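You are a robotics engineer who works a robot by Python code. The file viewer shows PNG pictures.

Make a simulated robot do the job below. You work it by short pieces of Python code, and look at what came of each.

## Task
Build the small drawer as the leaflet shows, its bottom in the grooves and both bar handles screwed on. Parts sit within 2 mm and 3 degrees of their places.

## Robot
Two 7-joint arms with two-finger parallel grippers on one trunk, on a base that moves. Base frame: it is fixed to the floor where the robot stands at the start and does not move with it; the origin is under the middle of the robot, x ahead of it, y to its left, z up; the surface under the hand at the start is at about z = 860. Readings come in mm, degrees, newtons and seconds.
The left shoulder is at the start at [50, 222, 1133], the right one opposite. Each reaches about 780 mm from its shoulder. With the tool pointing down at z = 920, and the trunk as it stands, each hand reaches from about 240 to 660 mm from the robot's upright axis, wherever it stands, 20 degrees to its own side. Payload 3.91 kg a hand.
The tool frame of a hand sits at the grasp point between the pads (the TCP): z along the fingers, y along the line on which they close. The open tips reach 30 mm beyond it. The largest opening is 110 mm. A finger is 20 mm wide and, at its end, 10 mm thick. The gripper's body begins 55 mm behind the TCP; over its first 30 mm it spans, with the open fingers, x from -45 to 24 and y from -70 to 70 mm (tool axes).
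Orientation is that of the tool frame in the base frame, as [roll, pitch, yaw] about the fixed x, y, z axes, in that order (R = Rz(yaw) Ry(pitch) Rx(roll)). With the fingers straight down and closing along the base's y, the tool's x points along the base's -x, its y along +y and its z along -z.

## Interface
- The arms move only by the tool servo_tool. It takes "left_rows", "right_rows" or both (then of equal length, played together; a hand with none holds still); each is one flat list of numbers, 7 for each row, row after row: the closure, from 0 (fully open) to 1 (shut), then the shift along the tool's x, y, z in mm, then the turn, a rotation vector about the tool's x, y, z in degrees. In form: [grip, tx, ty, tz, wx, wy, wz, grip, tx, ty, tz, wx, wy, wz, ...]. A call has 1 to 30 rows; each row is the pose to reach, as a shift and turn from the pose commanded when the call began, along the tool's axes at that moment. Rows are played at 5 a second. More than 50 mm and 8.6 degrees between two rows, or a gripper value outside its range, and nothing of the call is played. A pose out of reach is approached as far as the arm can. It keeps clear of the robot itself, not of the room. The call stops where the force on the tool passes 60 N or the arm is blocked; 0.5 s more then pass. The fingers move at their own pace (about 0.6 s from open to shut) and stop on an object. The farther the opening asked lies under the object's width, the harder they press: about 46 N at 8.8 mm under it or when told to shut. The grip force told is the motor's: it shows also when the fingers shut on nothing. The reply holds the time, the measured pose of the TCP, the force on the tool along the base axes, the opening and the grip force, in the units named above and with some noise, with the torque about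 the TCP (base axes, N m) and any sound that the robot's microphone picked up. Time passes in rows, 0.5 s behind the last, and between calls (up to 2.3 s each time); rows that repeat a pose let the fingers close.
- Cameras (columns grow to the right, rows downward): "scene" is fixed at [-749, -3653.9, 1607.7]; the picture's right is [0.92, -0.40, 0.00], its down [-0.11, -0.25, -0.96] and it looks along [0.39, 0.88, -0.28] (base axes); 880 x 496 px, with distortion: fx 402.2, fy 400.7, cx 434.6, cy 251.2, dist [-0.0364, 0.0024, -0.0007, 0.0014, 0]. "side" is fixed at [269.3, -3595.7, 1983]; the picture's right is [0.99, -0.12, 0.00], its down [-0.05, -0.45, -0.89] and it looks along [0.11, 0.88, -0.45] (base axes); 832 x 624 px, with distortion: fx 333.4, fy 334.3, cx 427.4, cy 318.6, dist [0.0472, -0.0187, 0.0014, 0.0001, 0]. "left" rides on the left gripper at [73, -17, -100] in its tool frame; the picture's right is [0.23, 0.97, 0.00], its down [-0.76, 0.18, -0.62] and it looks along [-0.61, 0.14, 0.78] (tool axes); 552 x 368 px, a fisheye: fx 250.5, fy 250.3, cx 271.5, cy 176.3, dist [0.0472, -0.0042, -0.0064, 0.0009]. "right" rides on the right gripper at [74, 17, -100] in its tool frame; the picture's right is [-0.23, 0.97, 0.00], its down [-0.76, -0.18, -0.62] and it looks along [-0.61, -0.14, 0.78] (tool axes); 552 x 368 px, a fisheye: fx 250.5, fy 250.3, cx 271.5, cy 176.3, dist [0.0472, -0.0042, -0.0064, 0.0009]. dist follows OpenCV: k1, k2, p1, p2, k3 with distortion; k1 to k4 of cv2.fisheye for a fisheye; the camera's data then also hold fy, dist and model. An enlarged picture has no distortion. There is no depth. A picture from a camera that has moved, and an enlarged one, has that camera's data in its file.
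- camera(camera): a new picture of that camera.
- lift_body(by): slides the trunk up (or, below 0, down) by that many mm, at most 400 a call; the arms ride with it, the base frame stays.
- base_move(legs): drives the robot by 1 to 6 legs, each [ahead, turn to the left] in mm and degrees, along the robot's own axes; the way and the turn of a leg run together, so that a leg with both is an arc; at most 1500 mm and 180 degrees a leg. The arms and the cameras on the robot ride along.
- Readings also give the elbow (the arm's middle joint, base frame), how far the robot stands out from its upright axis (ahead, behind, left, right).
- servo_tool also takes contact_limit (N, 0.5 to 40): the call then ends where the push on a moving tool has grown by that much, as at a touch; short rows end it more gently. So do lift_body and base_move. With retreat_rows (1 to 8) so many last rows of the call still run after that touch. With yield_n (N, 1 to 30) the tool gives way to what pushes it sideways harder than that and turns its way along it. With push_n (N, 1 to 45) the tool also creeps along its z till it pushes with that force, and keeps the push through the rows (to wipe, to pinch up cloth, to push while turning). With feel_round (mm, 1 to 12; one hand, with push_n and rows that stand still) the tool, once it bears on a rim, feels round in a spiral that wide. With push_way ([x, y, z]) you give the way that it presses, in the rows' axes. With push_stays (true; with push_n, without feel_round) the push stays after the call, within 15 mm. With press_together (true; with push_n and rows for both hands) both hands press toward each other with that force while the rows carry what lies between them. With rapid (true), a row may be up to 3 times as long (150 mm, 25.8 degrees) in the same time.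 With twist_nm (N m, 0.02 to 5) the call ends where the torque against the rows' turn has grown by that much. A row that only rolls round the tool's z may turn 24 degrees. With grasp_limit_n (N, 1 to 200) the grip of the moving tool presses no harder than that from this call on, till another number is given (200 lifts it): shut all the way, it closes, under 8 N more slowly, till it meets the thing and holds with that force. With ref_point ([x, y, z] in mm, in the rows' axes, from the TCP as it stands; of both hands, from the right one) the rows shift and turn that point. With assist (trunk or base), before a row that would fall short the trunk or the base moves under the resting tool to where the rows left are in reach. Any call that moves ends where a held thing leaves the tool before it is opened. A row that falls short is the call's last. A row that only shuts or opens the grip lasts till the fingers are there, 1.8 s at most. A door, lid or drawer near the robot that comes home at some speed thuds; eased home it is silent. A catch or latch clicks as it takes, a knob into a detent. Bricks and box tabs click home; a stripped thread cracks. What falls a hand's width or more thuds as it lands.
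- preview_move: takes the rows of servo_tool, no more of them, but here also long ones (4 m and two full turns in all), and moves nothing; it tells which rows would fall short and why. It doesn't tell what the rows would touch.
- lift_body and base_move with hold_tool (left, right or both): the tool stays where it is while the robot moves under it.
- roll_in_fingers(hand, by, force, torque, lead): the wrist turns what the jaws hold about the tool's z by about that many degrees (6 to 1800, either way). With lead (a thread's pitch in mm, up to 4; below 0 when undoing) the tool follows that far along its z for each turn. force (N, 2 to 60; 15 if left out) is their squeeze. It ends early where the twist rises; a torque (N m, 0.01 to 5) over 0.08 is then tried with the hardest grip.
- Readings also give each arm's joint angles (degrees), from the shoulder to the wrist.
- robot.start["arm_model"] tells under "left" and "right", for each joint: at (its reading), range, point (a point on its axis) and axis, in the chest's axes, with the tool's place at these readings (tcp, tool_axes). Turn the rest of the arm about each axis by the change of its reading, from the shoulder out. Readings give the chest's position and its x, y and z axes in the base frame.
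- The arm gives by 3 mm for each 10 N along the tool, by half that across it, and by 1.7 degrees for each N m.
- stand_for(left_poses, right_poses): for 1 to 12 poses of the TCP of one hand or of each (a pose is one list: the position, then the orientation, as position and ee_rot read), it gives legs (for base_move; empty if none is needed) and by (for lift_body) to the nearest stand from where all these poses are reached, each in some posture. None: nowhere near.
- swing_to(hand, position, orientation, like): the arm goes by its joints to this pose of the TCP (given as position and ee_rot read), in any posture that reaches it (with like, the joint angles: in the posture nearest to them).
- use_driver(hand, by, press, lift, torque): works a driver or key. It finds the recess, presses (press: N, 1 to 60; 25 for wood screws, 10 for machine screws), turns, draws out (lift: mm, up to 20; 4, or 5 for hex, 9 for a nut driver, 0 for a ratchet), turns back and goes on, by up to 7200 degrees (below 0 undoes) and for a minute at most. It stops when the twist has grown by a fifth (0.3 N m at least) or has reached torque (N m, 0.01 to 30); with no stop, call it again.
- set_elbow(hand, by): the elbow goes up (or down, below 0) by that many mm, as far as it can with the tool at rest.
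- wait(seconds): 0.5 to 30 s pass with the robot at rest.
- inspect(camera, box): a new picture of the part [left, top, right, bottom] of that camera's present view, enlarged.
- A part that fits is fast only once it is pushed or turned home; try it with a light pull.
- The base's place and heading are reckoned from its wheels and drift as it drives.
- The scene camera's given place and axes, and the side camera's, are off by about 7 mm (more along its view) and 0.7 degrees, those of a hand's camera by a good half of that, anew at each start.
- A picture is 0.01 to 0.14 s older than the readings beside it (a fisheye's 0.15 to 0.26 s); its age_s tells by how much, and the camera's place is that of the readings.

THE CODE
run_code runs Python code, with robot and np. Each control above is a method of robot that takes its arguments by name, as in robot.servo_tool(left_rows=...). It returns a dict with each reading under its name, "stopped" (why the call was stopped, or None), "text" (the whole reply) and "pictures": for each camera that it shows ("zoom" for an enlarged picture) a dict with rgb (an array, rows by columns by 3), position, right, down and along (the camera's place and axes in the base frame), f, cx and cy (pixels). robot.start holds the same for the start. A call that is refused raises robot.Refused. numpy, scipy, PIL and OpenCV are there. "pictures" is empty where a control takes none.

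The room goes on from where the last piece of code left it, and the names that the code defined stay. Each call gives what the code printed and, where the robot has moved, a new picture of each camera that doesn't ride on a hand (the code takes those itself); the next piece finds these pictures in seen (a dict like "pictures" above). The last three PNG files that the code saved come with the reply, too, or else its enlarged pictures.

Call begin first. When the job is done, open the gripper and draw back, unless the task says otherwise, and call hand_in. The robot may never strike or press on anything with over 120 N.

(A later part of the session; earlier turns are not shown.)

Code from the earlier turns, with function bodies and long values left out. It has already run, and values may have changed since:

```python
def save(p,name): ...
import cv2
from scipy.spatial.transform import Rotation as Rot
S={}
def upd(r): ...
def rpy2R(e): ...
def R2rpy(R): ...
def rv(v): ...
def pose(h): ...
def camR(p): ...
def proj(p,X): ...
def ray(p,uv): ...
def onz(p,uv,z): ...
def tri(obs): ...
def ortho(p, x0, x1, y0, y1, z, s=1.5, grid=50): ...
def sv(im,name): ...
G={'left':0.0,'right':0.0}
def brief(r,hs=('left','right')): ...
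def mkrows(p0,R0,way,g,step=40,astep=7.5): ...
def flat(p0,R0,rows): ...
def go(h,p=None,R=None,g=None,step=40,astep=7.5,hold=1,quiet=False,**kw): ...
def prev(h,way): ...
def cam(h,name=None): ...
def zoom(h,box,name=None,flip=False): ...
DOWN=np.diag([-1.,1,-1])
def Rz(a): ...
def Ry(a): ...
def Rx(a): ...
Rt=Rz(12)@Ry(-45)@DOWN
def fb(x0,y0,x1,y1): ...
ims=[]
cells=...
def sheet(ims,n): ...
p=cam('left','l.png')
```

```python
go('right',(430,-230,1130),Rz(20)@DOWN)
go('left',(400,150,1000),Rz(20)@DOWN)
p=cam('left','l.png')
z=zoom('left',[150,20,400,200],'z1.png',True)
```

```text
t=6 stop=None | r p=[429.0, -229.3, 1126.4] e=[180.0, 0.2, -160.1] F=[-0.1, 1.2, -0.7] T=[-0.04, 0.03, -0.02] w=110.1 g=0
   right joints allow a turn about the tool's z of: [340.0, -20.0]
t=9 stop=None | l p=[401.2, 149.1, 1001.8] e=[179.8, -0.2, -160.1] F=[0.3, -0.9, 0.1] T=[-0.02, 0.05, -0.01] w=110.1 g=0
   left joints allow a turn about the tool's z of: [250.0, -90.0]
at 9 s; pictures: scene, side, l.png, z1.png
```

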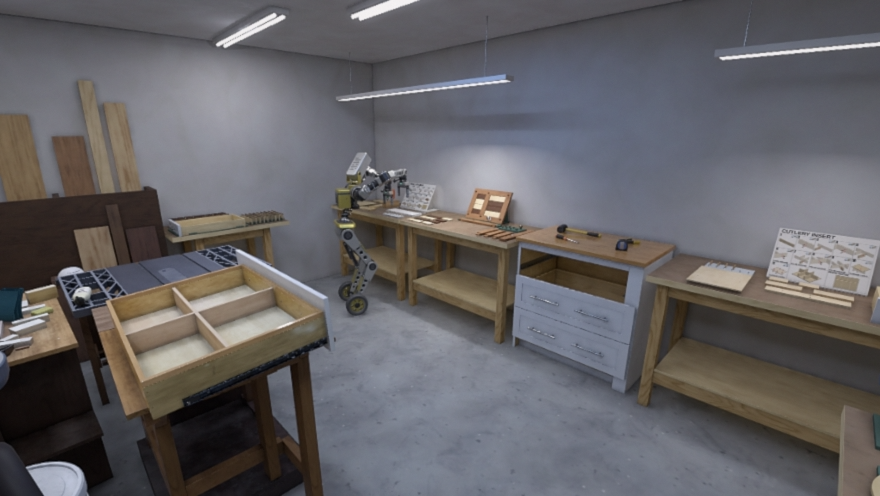

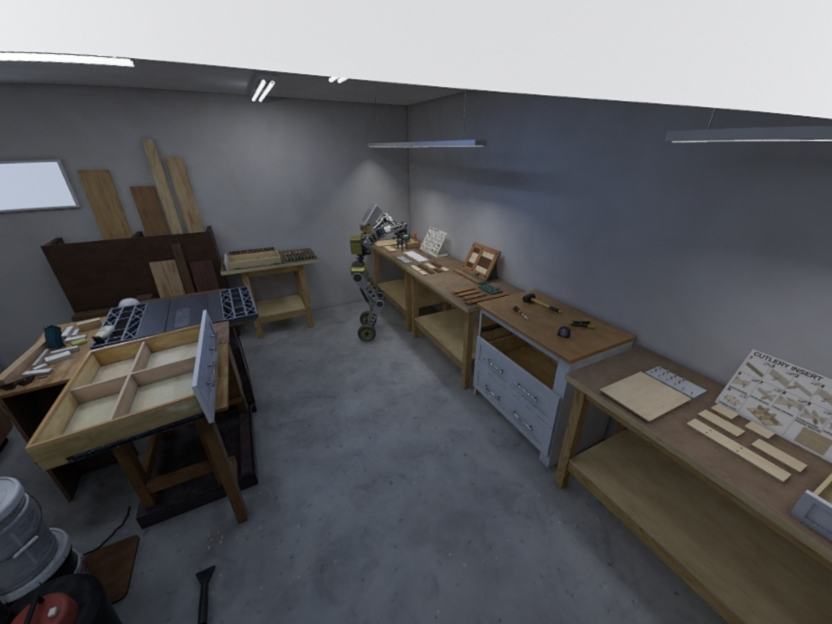

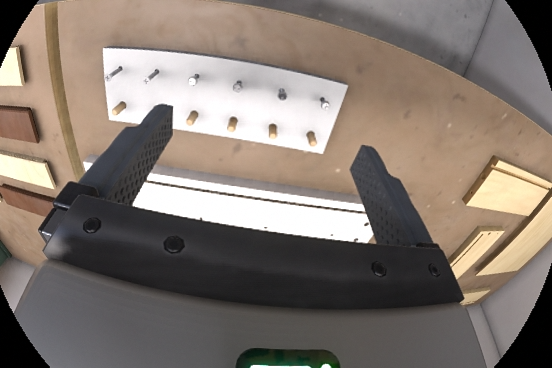

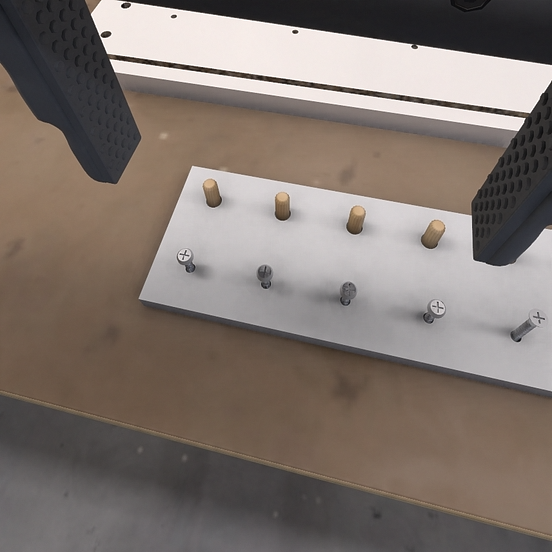

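```python
go('left',(540,200,1020),Rz(20)@DOWN)
for i in range(4):
    r=robot.camera(camera='left'); p=r['pictures']['left']; print(p['position'],np.round(p['along']*1000,1), list(r.keys())[:8])
for i in range(4):
    r=upd(robot.wait(seconds=0.5)); brief(r,('left',))
    p=cam('left'); print(p['position'],np.round(p['along']*1000,1))
save(p,'l.png')
z=zoom('left',[180,20,380,200],'z1.png',True)
print({k:v for k,v in z.items() if k!='rgb'})
```

```text
t=10 stop=None | l p=[517.4, 192.4, 1017.4] e=[-179.9, 0.1, -160.3] F=[0.3, 0.0, -0.1] T=[-0.01, 0.0, -0.02] w=110.1 g=0
   left hand out of reach, approached as far as the arm can: row 4 (row 4: joint 1, 2 at its end (1 is at the shoulder); short by 22.0 mm and 0.0 degrees) / left joints allow a turn about the tool's z of: [230.0, -110.0]
[ 453.2  152.3 1117.7] [ 524.2  338.5 -781.4] ['stopped', 'text', 'taken', 'pictures']
[ 453.2  152.3 1117.7] [ 524.2  338.5 -781.4] ['stopped', 'text', 'taken', 'pictures']
[ 453.2  152.3 1117.7] [ 524.2  338.5 -781.4] ['stopped', 'text', 'taken', 'pictures']
[ 453.2  152.3 1117.7] [ 524.2  338.5 -781.4] ['stopped', 'text', 'taken', 'pictures']
t=11 stop=None | l p=[517.5, 192.7, 1017.1] e=[-179.9, 0.2, -160.2] F=[0.1, -0.5, -0.8] T=[-0.01, 0.03, 0.03] w=110.1 g=0
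[ 453.2  152.4 1117.4] [ 525.   339.1 -780.6]
t=11 stop=None | l p=[517.5, 192.7, 1017.1] e=[-179.9, 0.2, -160.2] F=[0.1, -0.1, 0.0] T=[-0.01, -0.02, 0.02] w=110.1 g=0
[ 453.2  152.4 1117.4] [ 525.   339.  -780.7]
t=12 stop=None | l p=[517.5, 192.6, 1017.1] e=[-179.9, 0.2, -160.2] F=[0.0, -0.4, -0.3] T=[0.0, -0.02, 0.01] w=110.1 g=0
[ 453.2  152.4 1117.4] [ 525.   338.9 -780.7]
t=12 stop=None | l p=[517.5, 192.6, 1017.1] e=[-179.9, 0.2, -160.2] F=[-0.2, -0.4, 0.0] T=[0.0, 0.01, 0.01] w=110.1 g=0
[ 453.2  152.4 1117.4] [ 525.   338.9 -780.7]
{'position': array([ 453.2,  152.4, 1117.4]), 'right': array([-0.55,  0.84, -0.  ]), 'down': array([0.65, 0.43, 0.62]), 'along': array([ 0.53,  0.34, -0.78]), 'f': 577.7, 'cx': 249.6, 'cy': 464.7, 'age_s': 0.173}
at 12 s; pictures: scene, side, l.png, z1.png
```

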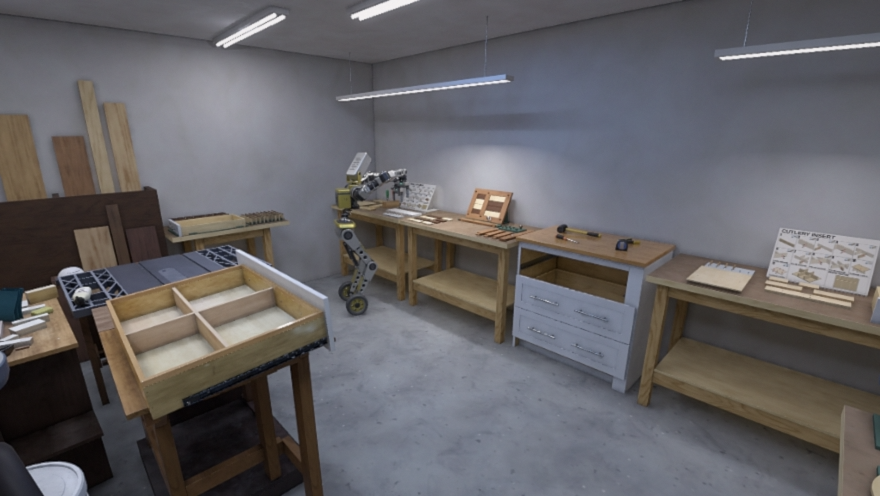

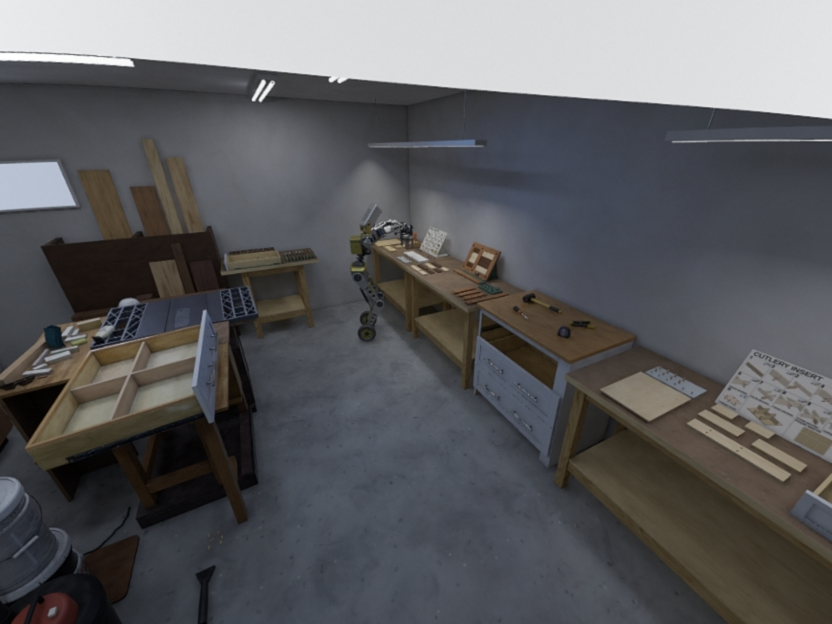

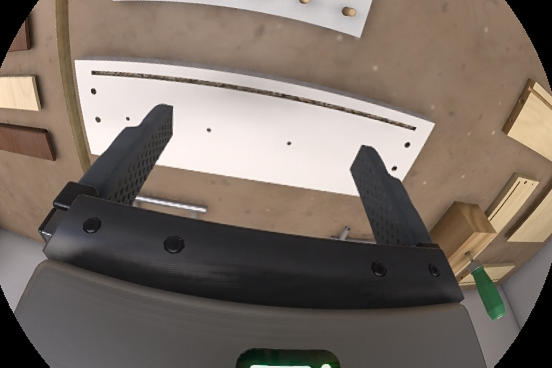

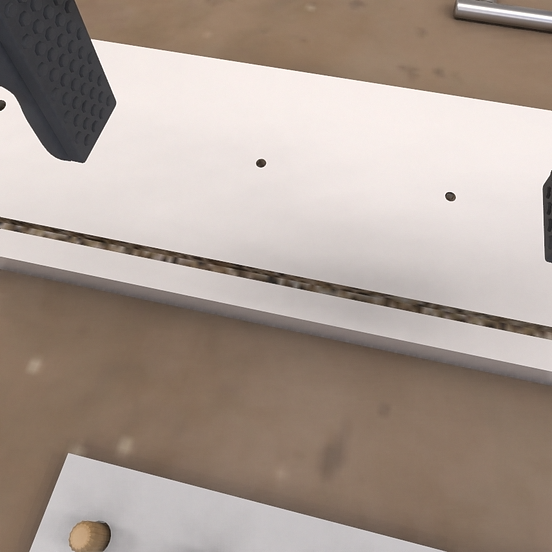

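```python
from scipy.optimize import least_squares
AM=robot.start['arm_model']
def _rot(a,t):
    K=np.array([[0,-a[2],a[1]],[a[2],0,-a[0]],[-a[1],a[0],0]]); return np.eye(3)+np.sin(t)*K+(1-np.cos(t))*K@K
MD={}
for h in AM:
    m=AM[h]; ax=np.array(m['axis'],float); ax/=np.linalg.norm(ax,axis=1)[:,None]
    U,_,V=np.linalg.svd(np.array(m['tool_axes'],float).T)
    MD[h]=dict(at=np.array(m['at']),rg=np.array(m['range']),pt=np.array(m['point'],float),ax=ax,tcp=np.array(m['tcp'],float),R=U@V)
def fkc(h,q,full=False):
    m=MD[h]; R=np.eye(3); t=np.zeros(3); P=[];A=[]
    for i in range(7):
        P.append(R@m['pt'][i]+t); A.append(R@m['ax'][i])
        Ri=_rot(m['ax'][i],np.radians(q[i]-m['at'][i])); t=R@(m['pt'][i]-Ri@m['pt'][i])+t; R=R@Ri
    if full: return R@m['tcp']+t,R@m['R'],np.array(P),np.array(A)
    return R@m['tcp']+t,R@m['R']
def chest(): return np.array(S['chest position'],float),np.array(S['chest axes'],float).T
def ik(h,p,R,q0,ch=None,it=60,center=True):
    c,C=ch if ch else chest(); pl=C.T@(np.array(p,float)-c); Rl=C.T@R; m=MD[h]; q=np.array(q0,float)
    mid=m['rg'].mean(1); half=(m['rg'][:,1]-m['rg'][:,0])/2
    for k in range(it):
        pp,RR,P,A=fkc(h,q,True)
        e=np.r_[(pl-pp)/200,Rot.from_matrix(Rl@RR.T).as_rotvec()]
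        J=np.vstack([np.cross(A,pp-P).T/200,A.T]); Ji=J.T@np.linalg.inv(J@J.T+1e-3*np.eye(6))
        dq=Ji@e
        if center and k<it-10:
            mg=np.minimum(q-m['rg'][:,0],m['rg'][:,1]-q); gq=-np.sign(q-mid)*np.exp(-mg/15)*0.4
            dq+=(np.eye(7)-Ji@J)@gq
        n=np.abs(dq).max()
        if n>0.4: dq*=0.4/n
        q=np.clip(q+np.degrees(dq),m['rg'][:,0],m['rg'][:,1])
    pp,RR,P,A=fkc(h,q,True); err=np.linalg.norm(pl-pp)+200*np.linalg.norm(Rot.from_matrix(Rl@RR.T).as_rotvec())
    return q,err,np.minimum(q-m['rg'][:,0],m['rg'][:,1]-q).min(),C@P[3]+c
def iks(h,p,R,n=25,ch=None,show=True):
    m=MD[h]; rs=np.random.RandomState(0); out=[]
    for i in range(n):
        q,err,mg,el=ik(h,p,R,rs.uniform(m['rg'][:,0],m['rg'][:,1]),ch)
        if err<1 and not any(np.abs(q-o[0]).max()<25 for o in out): out.append((q,mg,el))
    out.sort(key=lambda o:-o[1])
    if show:
        for q,mg,el in out[:5]: print('  ',h,np.round(q),'margin %.0f'%mg,'elbow',np.round(el))
    return out
c,C=chest(); print(c,C)
for h in('left','right'):
    pp,RR=fkc(h,S[h+'_joint angles']); print(h,S[h+'_joint angles'],C@pp+c,S[h+'_position'],R2rpy(C@RR),S[h+'_elbow'])
iks('left',(540,200,1020),Rz(20)@DOWN); print()
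iks('left',(450,200,920),DOWN); print()
iks('left',(450,200,920),Rz(90)@DOWN); print()
iks('left',(450,200,920),Rz(-90)@DOWN); print()
iks('left',(450,200,920),Rz(180)@DOWN); print()
iks('left',(450,200,1150),DOWN); print()
```

```text
[  -0.3    1.2 1133.3] [[1. 0. 0.]
 [0. 1. 0.]
 [0. 0. 1.]]
left [-65.8, 146.9, 65.8, 80.3, 111.6, -83.5, 61.6] [ 516.91  193.25 1018.02] [517.5, 192.6, 1017.1] [-179.85    0.17 -160.11] [289.2, 368.7, 1231.1]
right [137.1, 44.0, -119.7, 95.8, -57.5, 92.7, -155.9] [ 429.92 -227.74 1127.58] [429.1, -229.1, 1126.3] [ 179.79    0.16 -160.25] [213.6, -416.4, 1289.0]
   left [ 108.   32. -106.   72.  -74.   89. -122.] margin 26 elbow [ 302.  363. 1209.]
   left [ 107.   32. -104.   72.  105.  -90.   58.] margin 25 elbow [ 303.  364. 1205.]

   left [  94.   46.  -99.  101.  -89.   83. -125.] margin 32 elbow [ 271.  423. 1144.]
   left [ 93.  46. -98. 101.  91. -84.  55.] margin 31 elbow [ 270.  424. 1142.]
   left [-60. 144.  45. 101. 111. -61.  51.] margin 3 elbow [ 274.  385. 1244.]

   left [ 94.  46. -99. 101. -89.  83. -35.] margin 32 elbow [ 271.  424. 1144.]
   left [ 91.  46. -96. 102.  90. -85. 145.] margin 27 elbow [ 270.  424. 1136.]
   left [-60. 145.  44. 101. 111. -60. 140.] margin 2 elbow [ 274.  384. 1246.]

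   left [ 93.  46. -98. 101.  91. -84. -35.] margin 31 elbow [ 270.  424. 1140.]
   left [ 92.  46. -98. 101. -89.  84. 145.] margin 27 elbow [ 270.  424. 1140.]
   left [-60. 144.  45. 101. 111. -61. -39.] margin 3 elbow [ 274.  385. 1244.]
   left [-60. 145.  44. 101. -68.  60. 140.] margin 2 elbow [ 274.  383. 1248.]

   left [  95.   46. -101.  102.   92.  -82. -125.] margin 33 elbow [ 271.  423. 1149.]
   left [ 93.  46. -99. 102. -89.  83.  55.] margin 32 elbow [ 271.  424. 1143.]
   left [-60. 145.  44. 101. -69.  61.  51.] margin 2 elbow [ 274.  385. 1246.]

   left [ 131.   38. -110.   87.  -59.   98. -134.] margin 17 elbow [ 241.  392. 1289.]
   left [ 130.   38. -109.   87.  121.  -98.   46.] margin 17 elbow [ 241.  392. 1287.]
   left [-44. 144.  62.  87. 126. -94.  43.] margin 3 elbow [ 230.  384. 1308.]
at 12 s; pictures: none, as the robot has not moved
```

```python
go('left',(400,300,1200),Rz(20)@DOWN)
o=iks('left',(400,300,1200),Rz(20)@DOWN)
try:
    r=upd(robot.swing_to(hand='left',position=[400,300,1200],orientation=list(R2rpy(Rz(20)@DOWN)),like=[130,45,-110,95,120,-98,60])); brief(r); print(S['left_joint angles'])
except robot.Refused as e: print('refused',e)
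```

```text
t=14 stop=None | l p=[401.3, 300.2, 1199.8] e=[-180.0, 0.0, -159.7] F=[0.1, 0.0, -0.1] T=[0.0, -0.04, 0.01] w=110.1 g=0
   left joints allow a turn about the tool's z of: [230.0, -130.0]
   left [ -24.  133.   46.   90.  130. -101.   50.] margin 14 elbow [ 150.  428. 1324.]
   left [ -23.  134.   44.   90.  -49.  100. -130.] margin 13 elbow [ 148.  426. 1327.]
   left [ 144.   52. -116.   90.  -58.  108. -124.] margin 7 elbow [ 172.  445. 1289.]
   left [ 144.   52. -115.   90.  122. -109.   56.] margin 6 elbow [ 173.  446. 1288.]
t=21 stop=None | l p=[399.4, 300.8, 1199.1] e=[-180.0, 0.1, -160.1] F=[0.1, -1.1, 0.5] T=[0.0, -0.01, 0.03] w=110.1 g=0 | r p=[429.1, -228.9, 1126.2] e=[-179.9, 0.1, -160.2] F=[0.2, 0.1, -0.5] T=[0.0, -0.01, 0.02] w=110.1 g=0
[143.3, 52.4, -114.4, 90.7, 121.3, -108.9, 56.6]
at 21 s; pictures: scene, side
```

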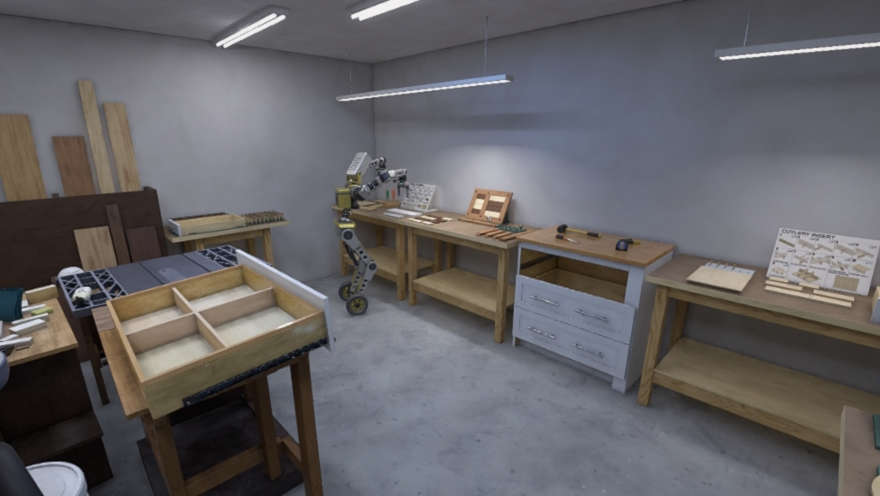

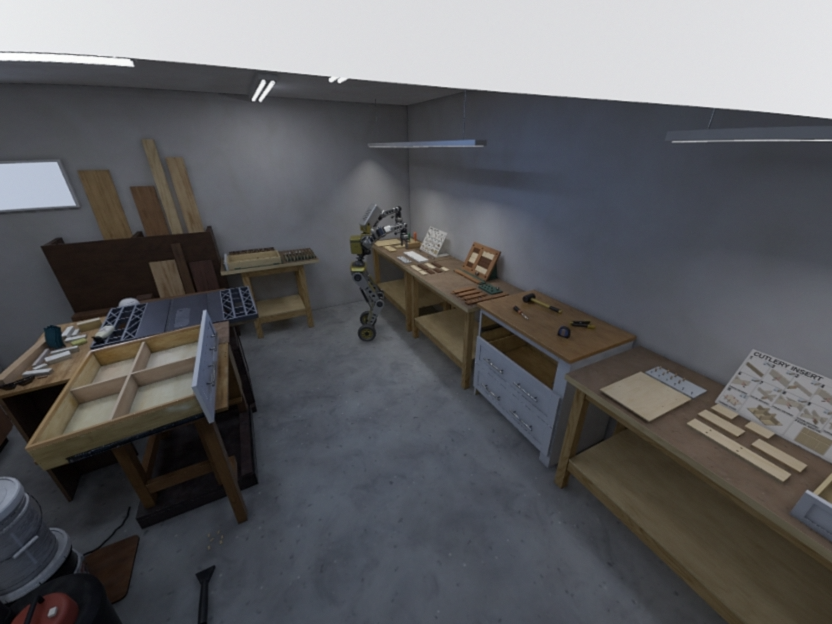

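```python
r=upd(robot.lift_body(by=100)); brief(r)
r=upd(robot.base_move(legs=[[0,20]])); brief(r); print(S['robot x, y, heading'],S['stands out'],S['chest position'],S['chest axes'],S['trunk travel left (down, up)'])
z=zoom('scene',[310,150,470,330],'z1.png'); z=zoom('side',[330,200,450,350],'z2.png')
```

```text
t=23 stop=None | l p=[398.8, 299.7, 1297.8] e=[-180.0, 0.1, -160.1] F=[0.3, 0.0, 0.4] T=[-0.01, 0.02, 0.08] w=110.1 g=0 | r p=[428.9, -227.7, 1226.3] e=[180.0, 0.1, -160.2] F=[-0.2, 0.1, -1.0] T=[-0.02, -0.01, -0.04] w=110.1 g=0
t=25 stop=None | l p=[273.0, 419.5, 1299.6] e=[-180.0, 0.2, -140.0] F=[0.0, 0.9, 0.0] T=[0.01, 0.02, -0.04] w=110.1 g=0 | r p=[482.8, -67.5, 1226.3] e=[179.8, 0.1, -140.0] F=[0.2, 0.4, 0.7] T=[0.03, -0.03, -0.01] w=110.1 g=0
[1.0, -0.3, 20.3] [478.0, 293.0, 516.0, 488.0] [-0.0, -0.1, 1230.7] [[0.9387, 0.3448, 0.0], [-0.3448, 0.9387, -0.0002], [-0.0001, 0.0002, 1.0]] [-473.0, 10.0]
at 25 s; pictures: scene, side, z1.png, z2.png
```

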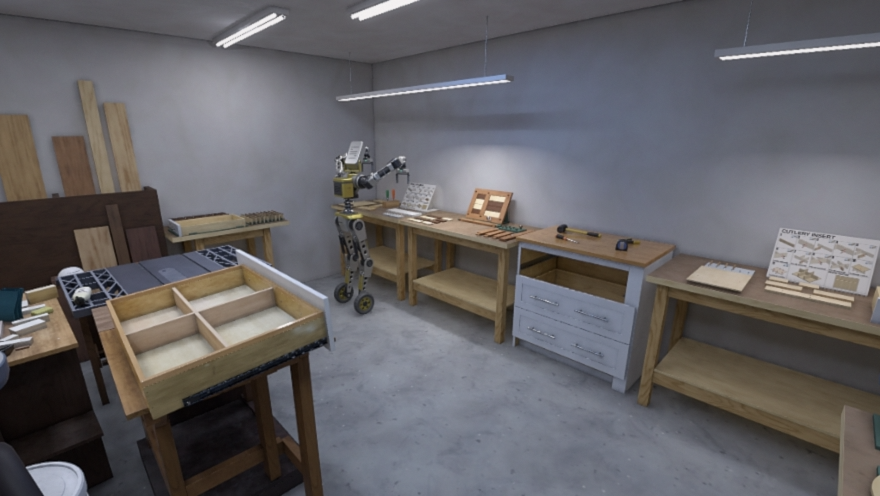

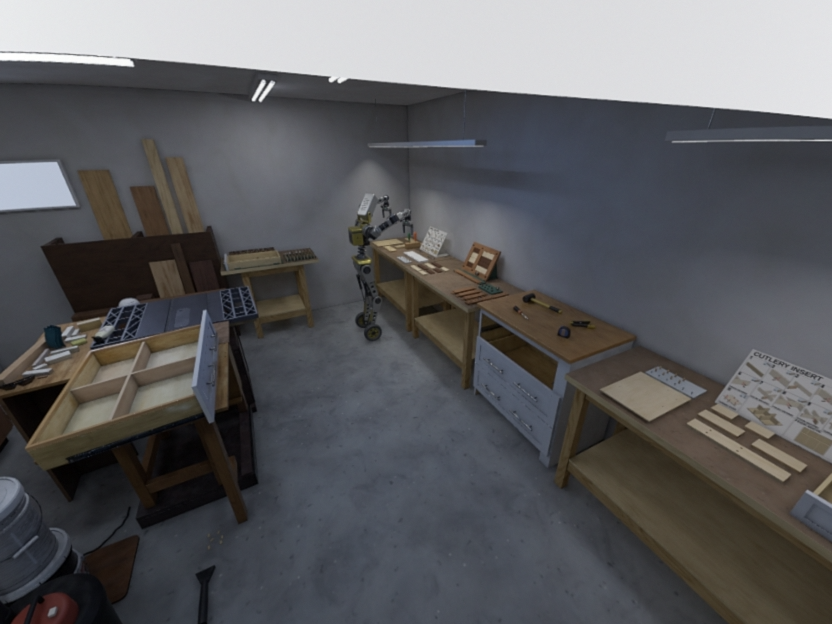

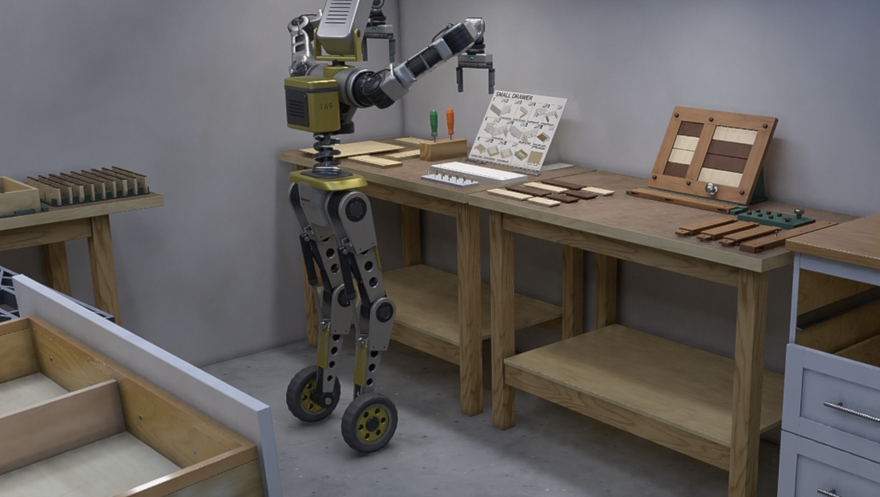

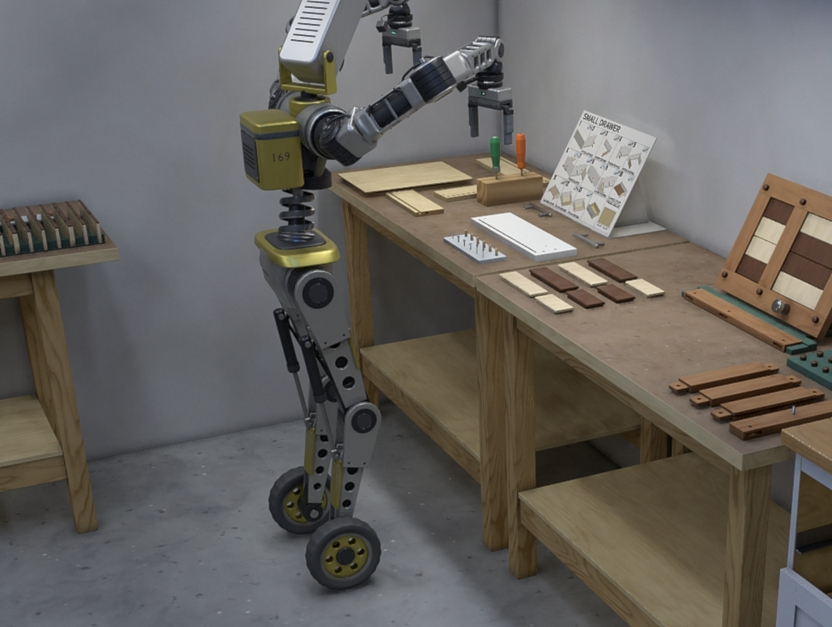

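```python
WR=Rz(-20); WT=np.zeros(3)
CAL={'left':np.zeros(6),'right':np.zeros(6)}
def pose(h): return WR@np.array(S[h+'_position'],float)+WT, WR@rpy2R(S[h+'_ee_rot'])
def chest(): return WR@np.array(S['chest position'],float)+WT, WR@np.array(S['chest axes'],float).T
def toRep(p,R): return [float(x) for x in WR.T@(np.array(p,float)-WT)], [float(x) for x in R2rpy(WR.T@R)]
def applycal(p,c):
    q=dict(p); R=p['R_raw']; q['position']=p['p_raw']+R@c[:3]; R2=R@rv(c[3:]); q['right'],q['down'],q['along']=R2.T; return q
def fixp(p,h):
    p=dict(p); p['R_raw']=WR@camR(p); p['p_raw']=WR@np.array(p['position'],float)+WT; p['h']=h; p['rgb']=np.asarray(p['rgb']).astype(np.uint8)
    if h in G: p['tool']=pose(h)
    return applycal(p,CAL.get(h,np.zeros(6)))
def cam(h,name=None,flip=True):
    p=fixp(robot.camera(camera=h)['pictures'][h],h)
    if name: sv(np.ascontiguousarray(p['rgb'][::-1,::-1]) if flip else p['rgb'],name)
    return p
def zoom(h,box,name=None,flip=False):
    p=fixp(robot.inspect(camera=h,box=[int(round(x)) for x in box])['pictures']['zoom'],h)
    if name: sv(np.ascontiguousarray(p['rgb'][::-1,::-1]) if flip else p['rgb'],name)
    return p
def zat(h,X,half=30,name=None,base=None,flip=False):
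    b=base or cam(h); u,v=proj(b,X)[0]; H,W=b['rgb'].shape[:2]
    u=np.clip(u,half,W-half); v=np.clip(v,half,H-half)
    return zoom(h,[u-half,v-half,u+half,v+half],name,flip)
def fF(h): return WR@np.array(S[h+'_force'],float)
def fT(h): return WR@np.array(S[h+'_torque'],float)
def brief(r,hs=('left','right')):
    s='t=%.0f stop=%s'%(r.get('t',0),r.get('stopped'))
    for h in hs:
        p,R=pose(h)
        s+=' | %s p=%s z=%s x=%s F=%s T=%s w=%.1f g=%.0f'%(h[0],np.round(p,1),np.array2string(R[:,2],precision=3),np.round(R[:,0],2),np.round(fF(h),1),np.round(fT(h),2),r[h+'_gripper_width'],r[h+'_grasp_force'])
    known=('t:','left_','right_','trunk','robot x','stands','chest')
    ex=[x for x in r['text'].split('\n') if x and not x.startswith(known) and 'joints allow' not in x]
    if ex: s+='\n   '+' / '.join(ex)
    print(s)
def wait(s=0.5,show=None):
    r=upd(robot.wait(seconds=s))
    if show: brief(r,show)
    return r
go('right',(400,-300,1150),DOWN)
go('left',(560,60,1040),DOWN); wait()
p=cam('left','l.png'); sv(ortho(p,450,750,-300,300,878,2.0),'o.png')
```

```text
t=26 stop=None | r p=[ 398.5 -298.7 1149.7] z=[-0.003 -0.002 -1.   ] x=[-1. -0.  0.] F=[-0.7 -0.3  0. ] T=[-0.03 -0.01  0.01] w=110.1 g=0
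t=29 stop=None | l p=[ 559.4   60.1 1042.5] z=[-0.002  0.002 -1.   ] x=[-1. -0.  0.] F=[0.2 0.2 0.6] T=[0.   0.04 0.03] w=110.1 g=0
at 29 s; pictures: scene, side, l.png, o.png
```

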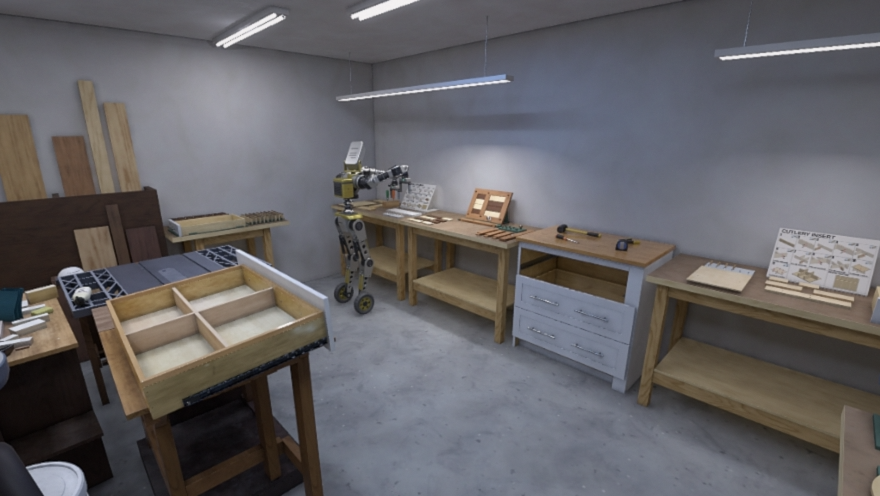

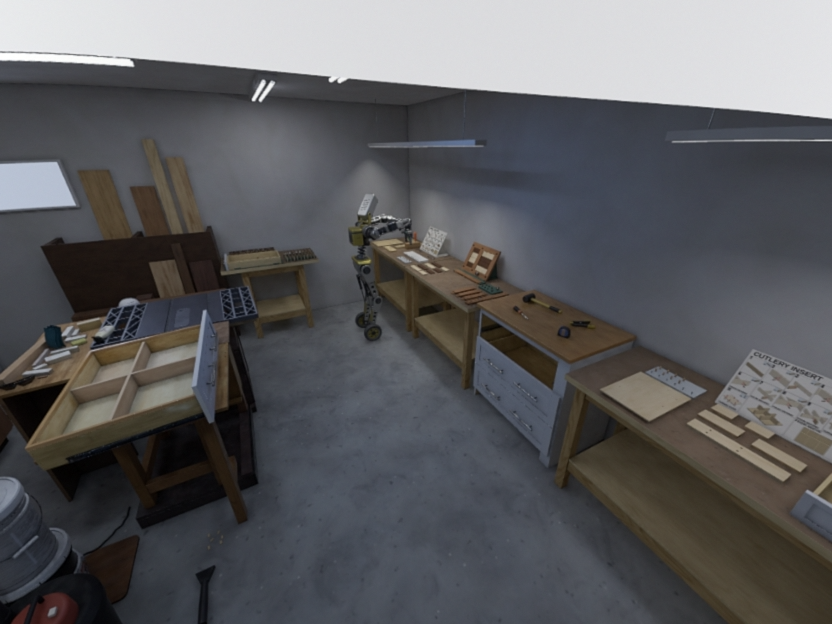

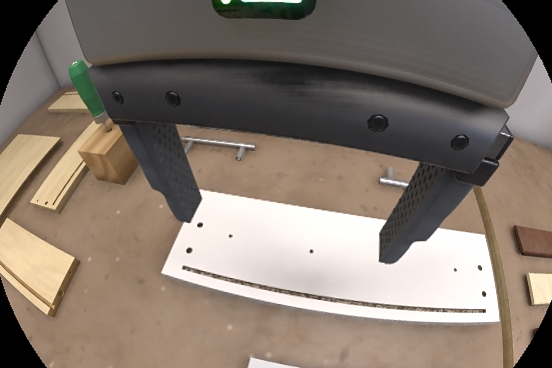

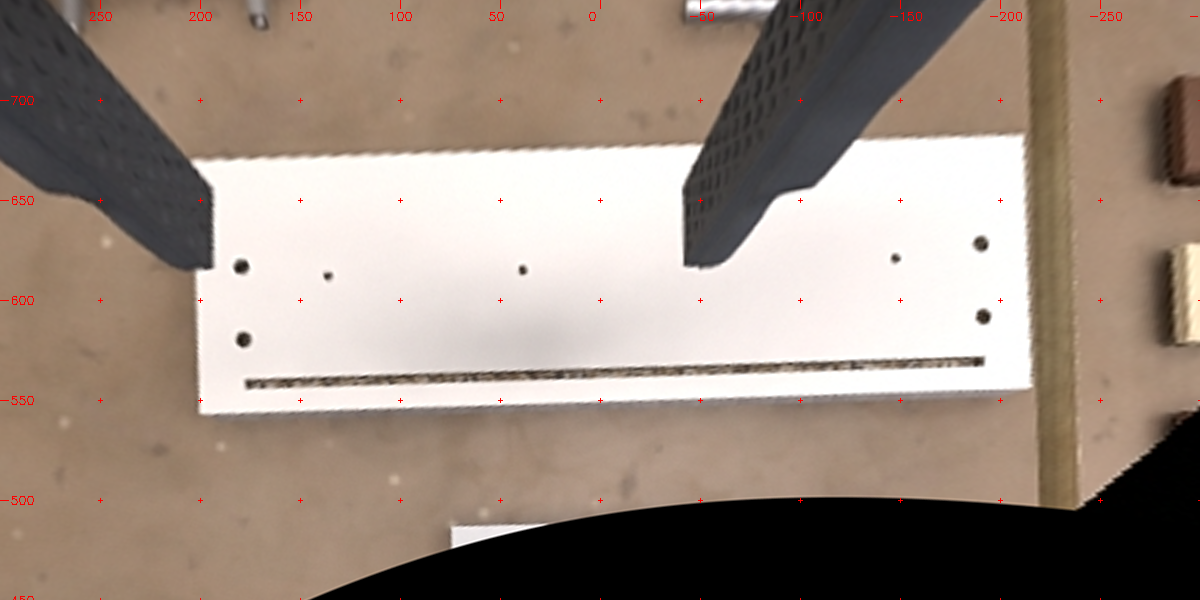

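```python
FH={'D1':(617,179),'D2':(580,178),'H1':(612,136),'H2':(615,39),'H3':(618,-51),'H4':(621,-148),'D3':(628,-190),'D4':(592,-192)}
FH={k:np.array([v[0],v[1],878.]) for k,v in FH.items()}
def patch(p,X,ex,ey,half=15,s=8):
    n=int(2*half*s); a=(np.arange(n)+.5)/s-half; A,B=np.meshgrid(a,a)
    P=np.array(X,float)+A.reshape(-1,1)*np.array(ex,float)+B.reshape(-1,1)*np.array(ey,float)
    uv=proj(p,P).astype(np.float32)
    return cv2.remap(p['rgb'],uv[:,0].reshape(n,n),uv[:,1].reshape(n,n),cv2.INTER_CUBIC,borderMode=cv2.BORDER_CONSTANT)
def blob(p,X,d,ex=(0,-1,0),ey=(-1,0,0),half=15,s=8,frac=0.72):
    im=patch(p,X,ex,ey,half,s); g=cv2.GaussianBlur(im.astype(np.float32).mean(2),(0,0),1.0); bg=np.percentile(g,75)
    m=(g<bg*frac).astype(np.uint8); n,lab,st,ce=cv2.connectedComponentsWithStats(m); best=None
    for i in range(1,n):
        x,y,w,hh,a=st[i]
        if x==0 or y==0 or x+w>=m.shape[1] or y+hh>=m.shape[0]: continue
        cs,_=cv2.findContours((lab==i).astype(np.uint8),cv2.RETR_EXTERNAL,cv2.CHAIN_APPROX_NONE); hull=cv2.convexHull(cs[0]); M=cv2.moments(hull)
        if M['m00']<10: continue
        dd=2*np.sqrt(M['m00']/np.pi)/s
        if not(0.7*d<dd<1.35*d) or not(0.8<w/hh<1.25): continue
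        c=np.array([M['m10'],M['m01']])/M['m00']; q=(c+.5)/s-half
        if best is None or np.linalg.norm(q)<best[0]: best=(np.linalg.norm(q),np.array(X,float)+q[0]*np.array(ex,float)+q[1]*np.array(ey,float),dd)
    return (best[1],best[2],im) if best else (None,None,im)
OBS={'left':[],'right':[]}
def lite(p): return {k:v for k,v in p.items() if k!='rgb'}
def calview(h,vid):
    wait(); b=cam(h); got=[]
    for k,X in FH.items():
        u,v=proj(b,X)[0]
        if not(60<u<492 and 22<v<225): continue
        z=zat(h,X,22,base=b); Y,dd,im=blob(z,X,8 if k[0]=='D' else 4.7)
        if Y is not None: OBS[h].append((vid,k,lite(z),proj(z,Y)[0])); got.append('%s(%.1f,%.1f,d%.1f)'%(k,Y[0],Y[1],dd))
    print(vid,' '.join(got))
calview('left',0)
views=[((600,120,960),DOWN),((600,130,990),Rz(-60)@DOWN),((590,100,1000),Rz(-110)@DOWN),((580,60,1000),Rz(50)@DOWN),((560,100,1000),Rz(90)@DOWN),((580,100,1020),Ry(25)@DOWN),((500,100,980),Ry(-30)@DOWN),((560,160,1000),Rx(-25)@DOWN),((560,0,1000),Rx(20)@DOWN),((540,-40,1100),DOWN)]
for i,(p,R) in enumerate(views):
    r=go('left',p,R,quiet=True); 
    if 'out of reach' in r['text']: print('short')
    calview('left',i+1)
```

```text
0 D1(617.2,180.4,d8.1) D2(580.7,179.3,d8.1) H1(612.4,136.9,d4.8) H2(615.5,39.4,d4.8) H4(621.3,-147.4,d4.9) D3(628.6,-190.3,d8.1) D4(592.2,-191.5,d8.1)
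1 D1(617.3,178.8,d8.2) D2(580.6,177.8,d8.1) H1(612.4,135.2,d4.8) H3(617.9,-52.5,d4.8)
2 D1(614.7,180.5,d8.1) D2(578.0,179.4,d8.1) H1(609.9,137.0,d4.8) H2(612.7,39.4,d4.9) H3(615.3,-49.9,d4.8)
3 H1(611.3,140.3,d4.9) H2(614.2,43.0,d4.9) H3(616.9,-45.9,d4.8)
4 D1(618.5,176.1,d8.1) D2(582.0,175.0,d8.1) H1(613.8,132.8,d4.8) H2(616.8,35.4,d4.8)
5 D1(621.8,178.3,d8.1) D2(585.2,177.2,d8.1) H1(617.0,134.9,d4.8)
short
6 D1(619.9,178.4,d8.1) D2(583.3,177.3,d8.1) H1(615.2,135.0,d4.8) H3(620.9,-52.1,d4.8)
7 D1(615.9,178.6,d8.1) D2(579.3,177.4,d8.1) H1(611.3,135.2,d4.8) H2(614.6,37.7,d4.8) H3(617.7,-51.9,d4.8) H4(621.1,-150.0,d4.8)
8 D1(618.1,179.0,d8.1) D2(581.5,178.0,d8.1) H1(613.2,135.7,d4.8) H2(615.8,38.1,d4.9) H3(618.3,-51.2,d4.8) H4(620.9,-148.8,d4.8) D3(628.2,-191.5,d8.0) D4(591.7,-192.8,d8.1)
short
9 D1(616.5,179.0,d8.1) D2(580.0,178.0,d8.1) H1(611.6,135.6,d4.8) H2(614.4,38.0,d4.8) H4(619.7,-148.9,d4.9)
10 D1(617.2,179.6,d8.1) D2(580.8,178.5,d8.0) H1(612.4,136.4,d4.8) H2(615.2,39.3,d4.8) H3(617.8,-49.6,d4.8) H4(620.5,-146.5,d4.8) D4(591.5,-190.3,d8.1)
at 57 s; pictures: scene, side, 159_zoom.png, 160_zoom.png, 161_zoom.png
```

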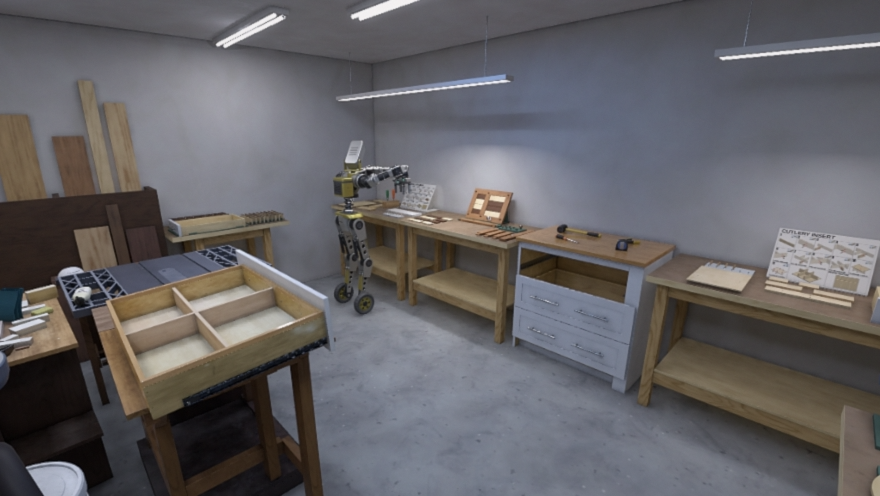

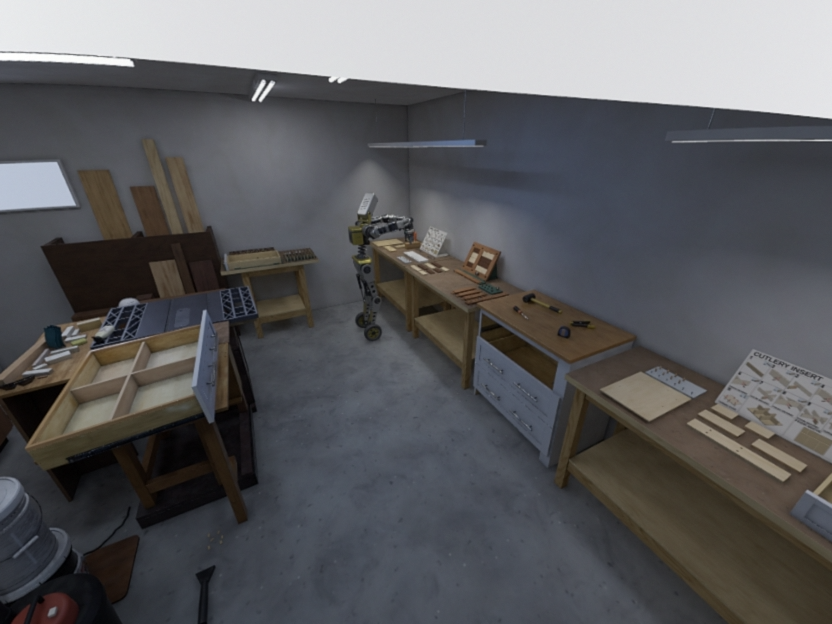

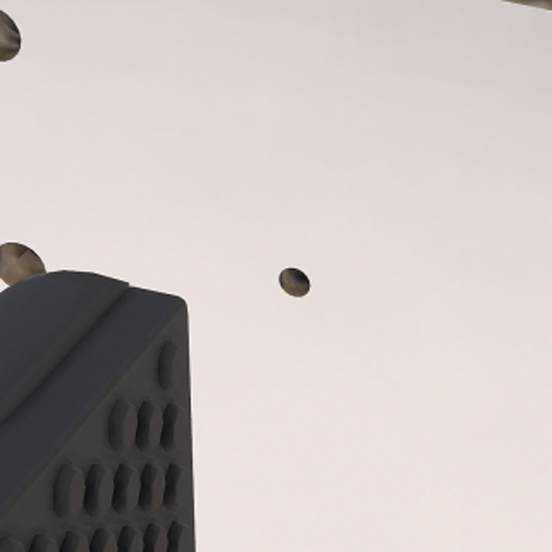

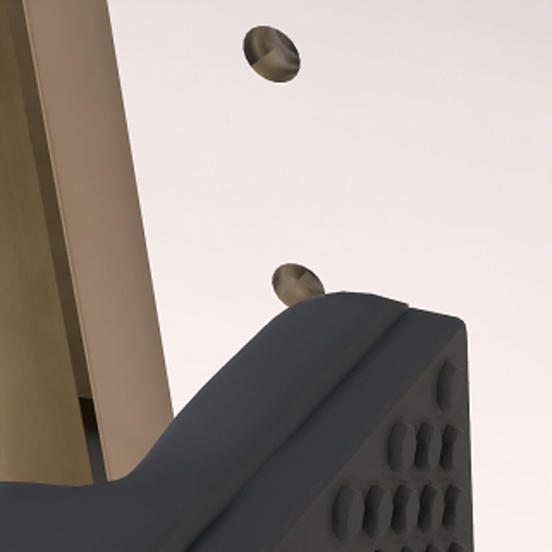

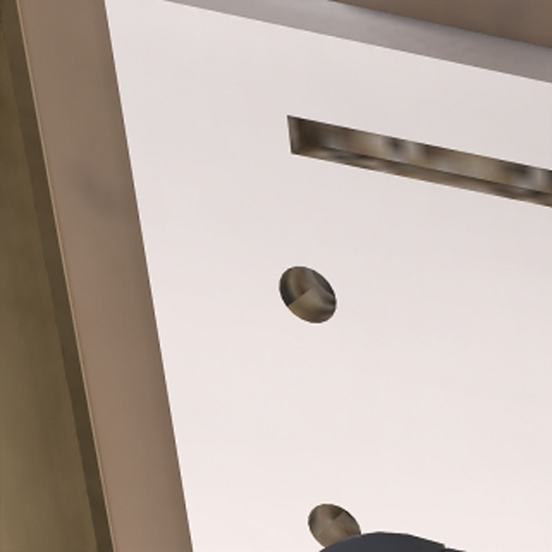

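```python
go('left',(420,300,1150),DOWN,quiet=True)
print(S['right_joint angles'])
o=iks('right',(400,-300,1150),DOWN)
r=upd(robot.swing_to(hand='right',position=toRep((400,-300,1150),DOWN)[0],orientation=toRep((400,-300,1150),DOWN)[1],like=[120,50,-105,100,110,-95,45])); brief(r); print(S['right_joint angles'])
views=[((560,-60,1040),DOWN),((600,-130,960),DOWN),((600,-130,990),Rz(60)@DOWN),((590,-100,1000),Rz(110)@DOWN),((580,-60,1000),Rz(-50)@DOWN),((560,-100,1000),Rz(-90)@DOWN),((580,-100,1020),Ry(25)@DOWN),((530,-100,980),Ry(-25)@DOWN),((560,-160,1000),Rx(25)@DOWN),((560,-40,1000),Rx(-15)@DOWN),((540,40,1100),DOWN)]
for i,(p,R) in enumerate(views):
    r=go('right',p,R,quiet=True); 
    if 'out of reach' in r['text']: print('short')
    calview('right',100+i)
go('right',(420,-300,1150),DOWN,quiet=True)
keys=list(FH)
def res(x,hs,per=False):
    out=[]
    for j,h in enumerate(hs):
        c=x[6*j:6*j+6]
        for vid,k,p,uv in OBS[h]:
            X=x[6*len(hs)+3*keys.index(k):][:3]; q=applycal(p,c); o,d=ray(q,uv); out.append(np.cross(X-o,d))
    return np.array(out) if per else np.concatenate(out)
for hs in (['left'],['right'],['left','right']):
    x0=np.r_[np.zeros(6*len(hs)),np.concatenate([FH[k] for k in keys])]
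    so=least_squares(res,x0,args=(hs,),loss='soft_l1',f_scale=0.3)
    print(hs,so.x[:6*len(hs)],'rms',np.sqrt((res(so.x,hs,True)**2).sum(1).mean())); print(so.x[6*len(hs):].reshape(-1,3))
sv(np.zeros((8,8,3),np.uint8),'n.png')
```

```text
[133.5, 61.7, -123.5, 109.2, -70.0, 89.7, -138.3]
   right [-33. 125.  38. 109. 117. -81.  37.] margin 22 elbow [ 162. -460. 1378.]
   right [ 119.   65. -105.  109.  -75.   97. -136.] margin 18 elbow [ 180. -483. 1301.]
   right [ 118.   65. -104.  109.  105.  -97.   44.] margin 18 elbow [ 181. -483. 1300.]
t=65 stop=None | l p=[ 421.   304.4 1148.8] z=[-0.002 -0.007 -1.   ] x=[-1. -0.  0.] F=[0.2 0.5 0.2] T=[ 0.03  0.02 -0.01] w=110.1 g=0 | r p=[ 399.9 -299.7 1149.7] z=[-0.    -0.002 -1.   ] x=[-1.  0.  0.] F=[ 0.4 -0.4 -0.7] T=[ 0.03 -0.   -0.03] w=110.1 g=0
[119.7, 64.8, -105.9, 109.1, 105.2, -96.6, 43.8]
100 D1(617.1,172.0,d7.9) D2(581.4,171.4,d7.9) H1(612.1,129.6,d4.7) H3(616.2,-53.4,d4.7) H4(618.4,-148.8,d4.7) D3(625.2,-190.8,d7.8) D4(589.6,-191.8,d7.9)
101 H2(616.3,33.5,d4.7) H3(618.1,-53.8,d4.7) H4(619.9,-148.9,d4.8) D3(626.7,-190.7,d7.8) D4(591.3,-191.5,d7.8)
102 H2(621.5,34.6,d4.6) H3(623.5,-51.9,d4.7) H4(625.6,-146.6,d4.7) D3(632.5,-188.5,d7.8) D4(596.9,-189.3,d7.9)
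103 H2(621.3,42.5,d4.7) H3(623.3,-44.7,d4.7) H4(625.5,-140.2,d4.7)
104 H3(611.8,-52.0,d4.7) H4(613.8,-146.9,d4.7) D3(620.6,-188.6,d7.8) D4(585.1,-189.5,d7.8)
105 H3(611.1,-48.1,d4.7) H4(613.2,-143.8,d4.7) D3(620.1,-185.8,d7.9) D4(584.2,-186.6,d7.9)
short
106 H2(612.6,33.5,d4.7) H4(616.2,-149.4,d4.7) D3(623.0,-191.4,d7.8) D4(587.3,-192.2,d7.8)
107 H1(612.9,128.3,d4.6) H2(614.4,32.3,d4.7) H3(615.9,-55.1,d4.7) H4(617.4,-149.9,d4.6) D3(623.9,-191.5,d7.7) D4(588.7,-192.5,d7.8)
108 H1(610.8,124.5,d4.6) H2(612.9,30.0,d4.6) H3(614.9,-56.4,d4.6) H4(617.1,-150.5,d4.6) D3(623.9,-191.9,d7.7) D4(588.8,-192.8,d7.8)
109 H1(614.9,129.9,d4.7) H3(618.6,-54.3,d4.7) H4(620.5,-150.2,d4.7) D3(627.3,-192.5,d7.9) D4(591.4,-193.4,d7.9)
110 D1(617.9,171.7,d7.9) D2(582.1,171.0,d7.9) H1(612.9,129.2,d4.7) H2(614.8,33.5,d4.7) H3(616.7,-54.0,d4.7) H4(618.6,-149.5,d4.7) D3(625.5,-191.6,d7.8) D4(589.7,-192.5,d7.9)
['left'] [ 2.8  -0.91  5.93 -0.1  -0.06 -0.14] rms 0.9309575987721265
[[ 617.73  180.06  876.87]
 [ 581.72  178.94  876.88]
 [ 613.06  137.4   876.91]
 [ 616.02   41.5   876.83]
 [ 618.95  -46.52  876.84]
 [ 622.03 -142.65  876.79]
 [ 629.7  -184.48  876.48]
 [ 593.75 -186.15  876.1 ]]
['right'] [ 5.55 -3.45 -1.34 -0.34  0.23  0.  ] rms 0.6005488145738541
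[[ 616.22  178.44  879.01]
 [ 580.53  177.6   878.86]
 [ 612.71  136.48  876.99]
 [ 615.26   40.47  876.56]
 [ 617.34  -47.32  876.28]
 [ 619.71 -143.35  875.9 ]
 [ 626.81 -185.75  875.63]
 [ 590.85 -186.65  875.59]]
['left', 'right'] [ 2.83  0.53  5.69  0.22 -0.23  0.31  5.61 -3.31 -1.59 -0.39  0.23  0.03] rms 0.8416170050570008
[[ 618.4   179.78  876.92]
 [ 582.31  178.96  877.06]
 [ 613.44  137.07  876.78]
 [ 615.63   40.88  876.56]
 [ 617.68  -47.27  876.43]
 [ 619.83 -143.28  876.49]
 [ 626.94 -185.72  876.01]
 [ 591.02 -186.58  876.05]]
at 98 s; pictures: scene, side, n.png
```

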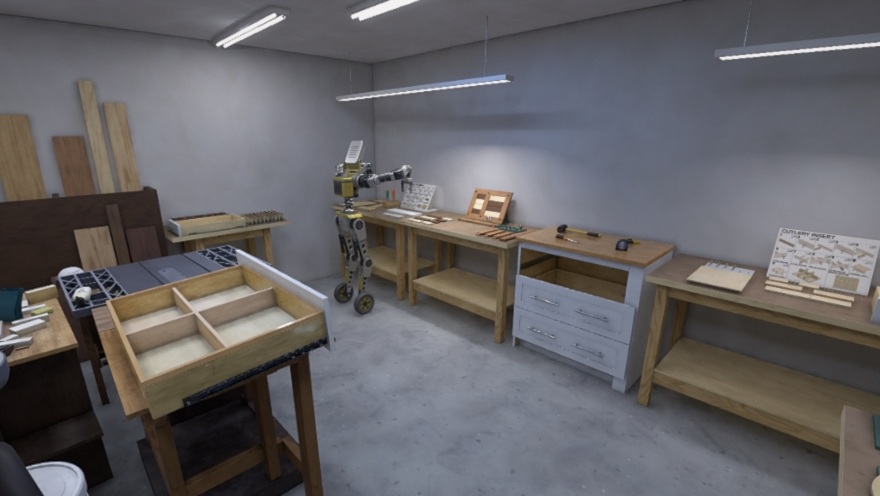

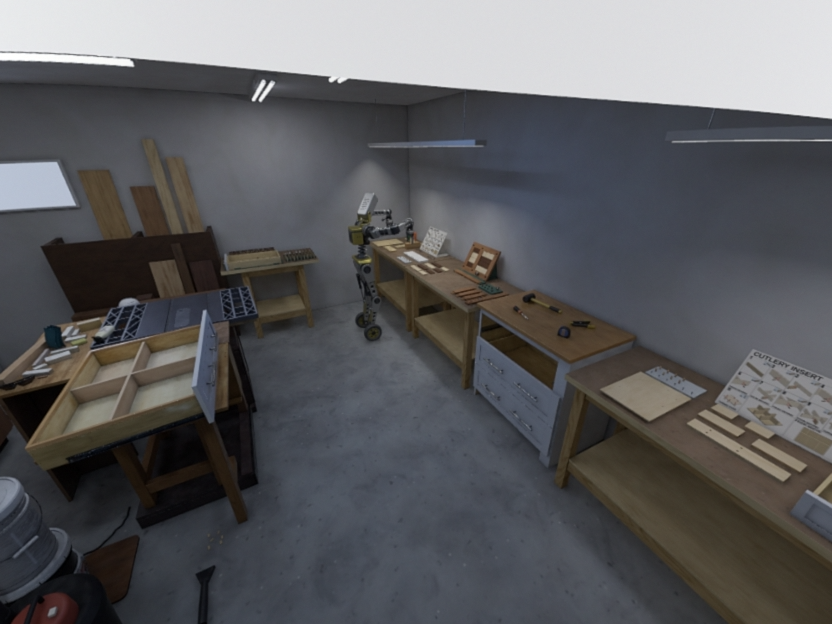

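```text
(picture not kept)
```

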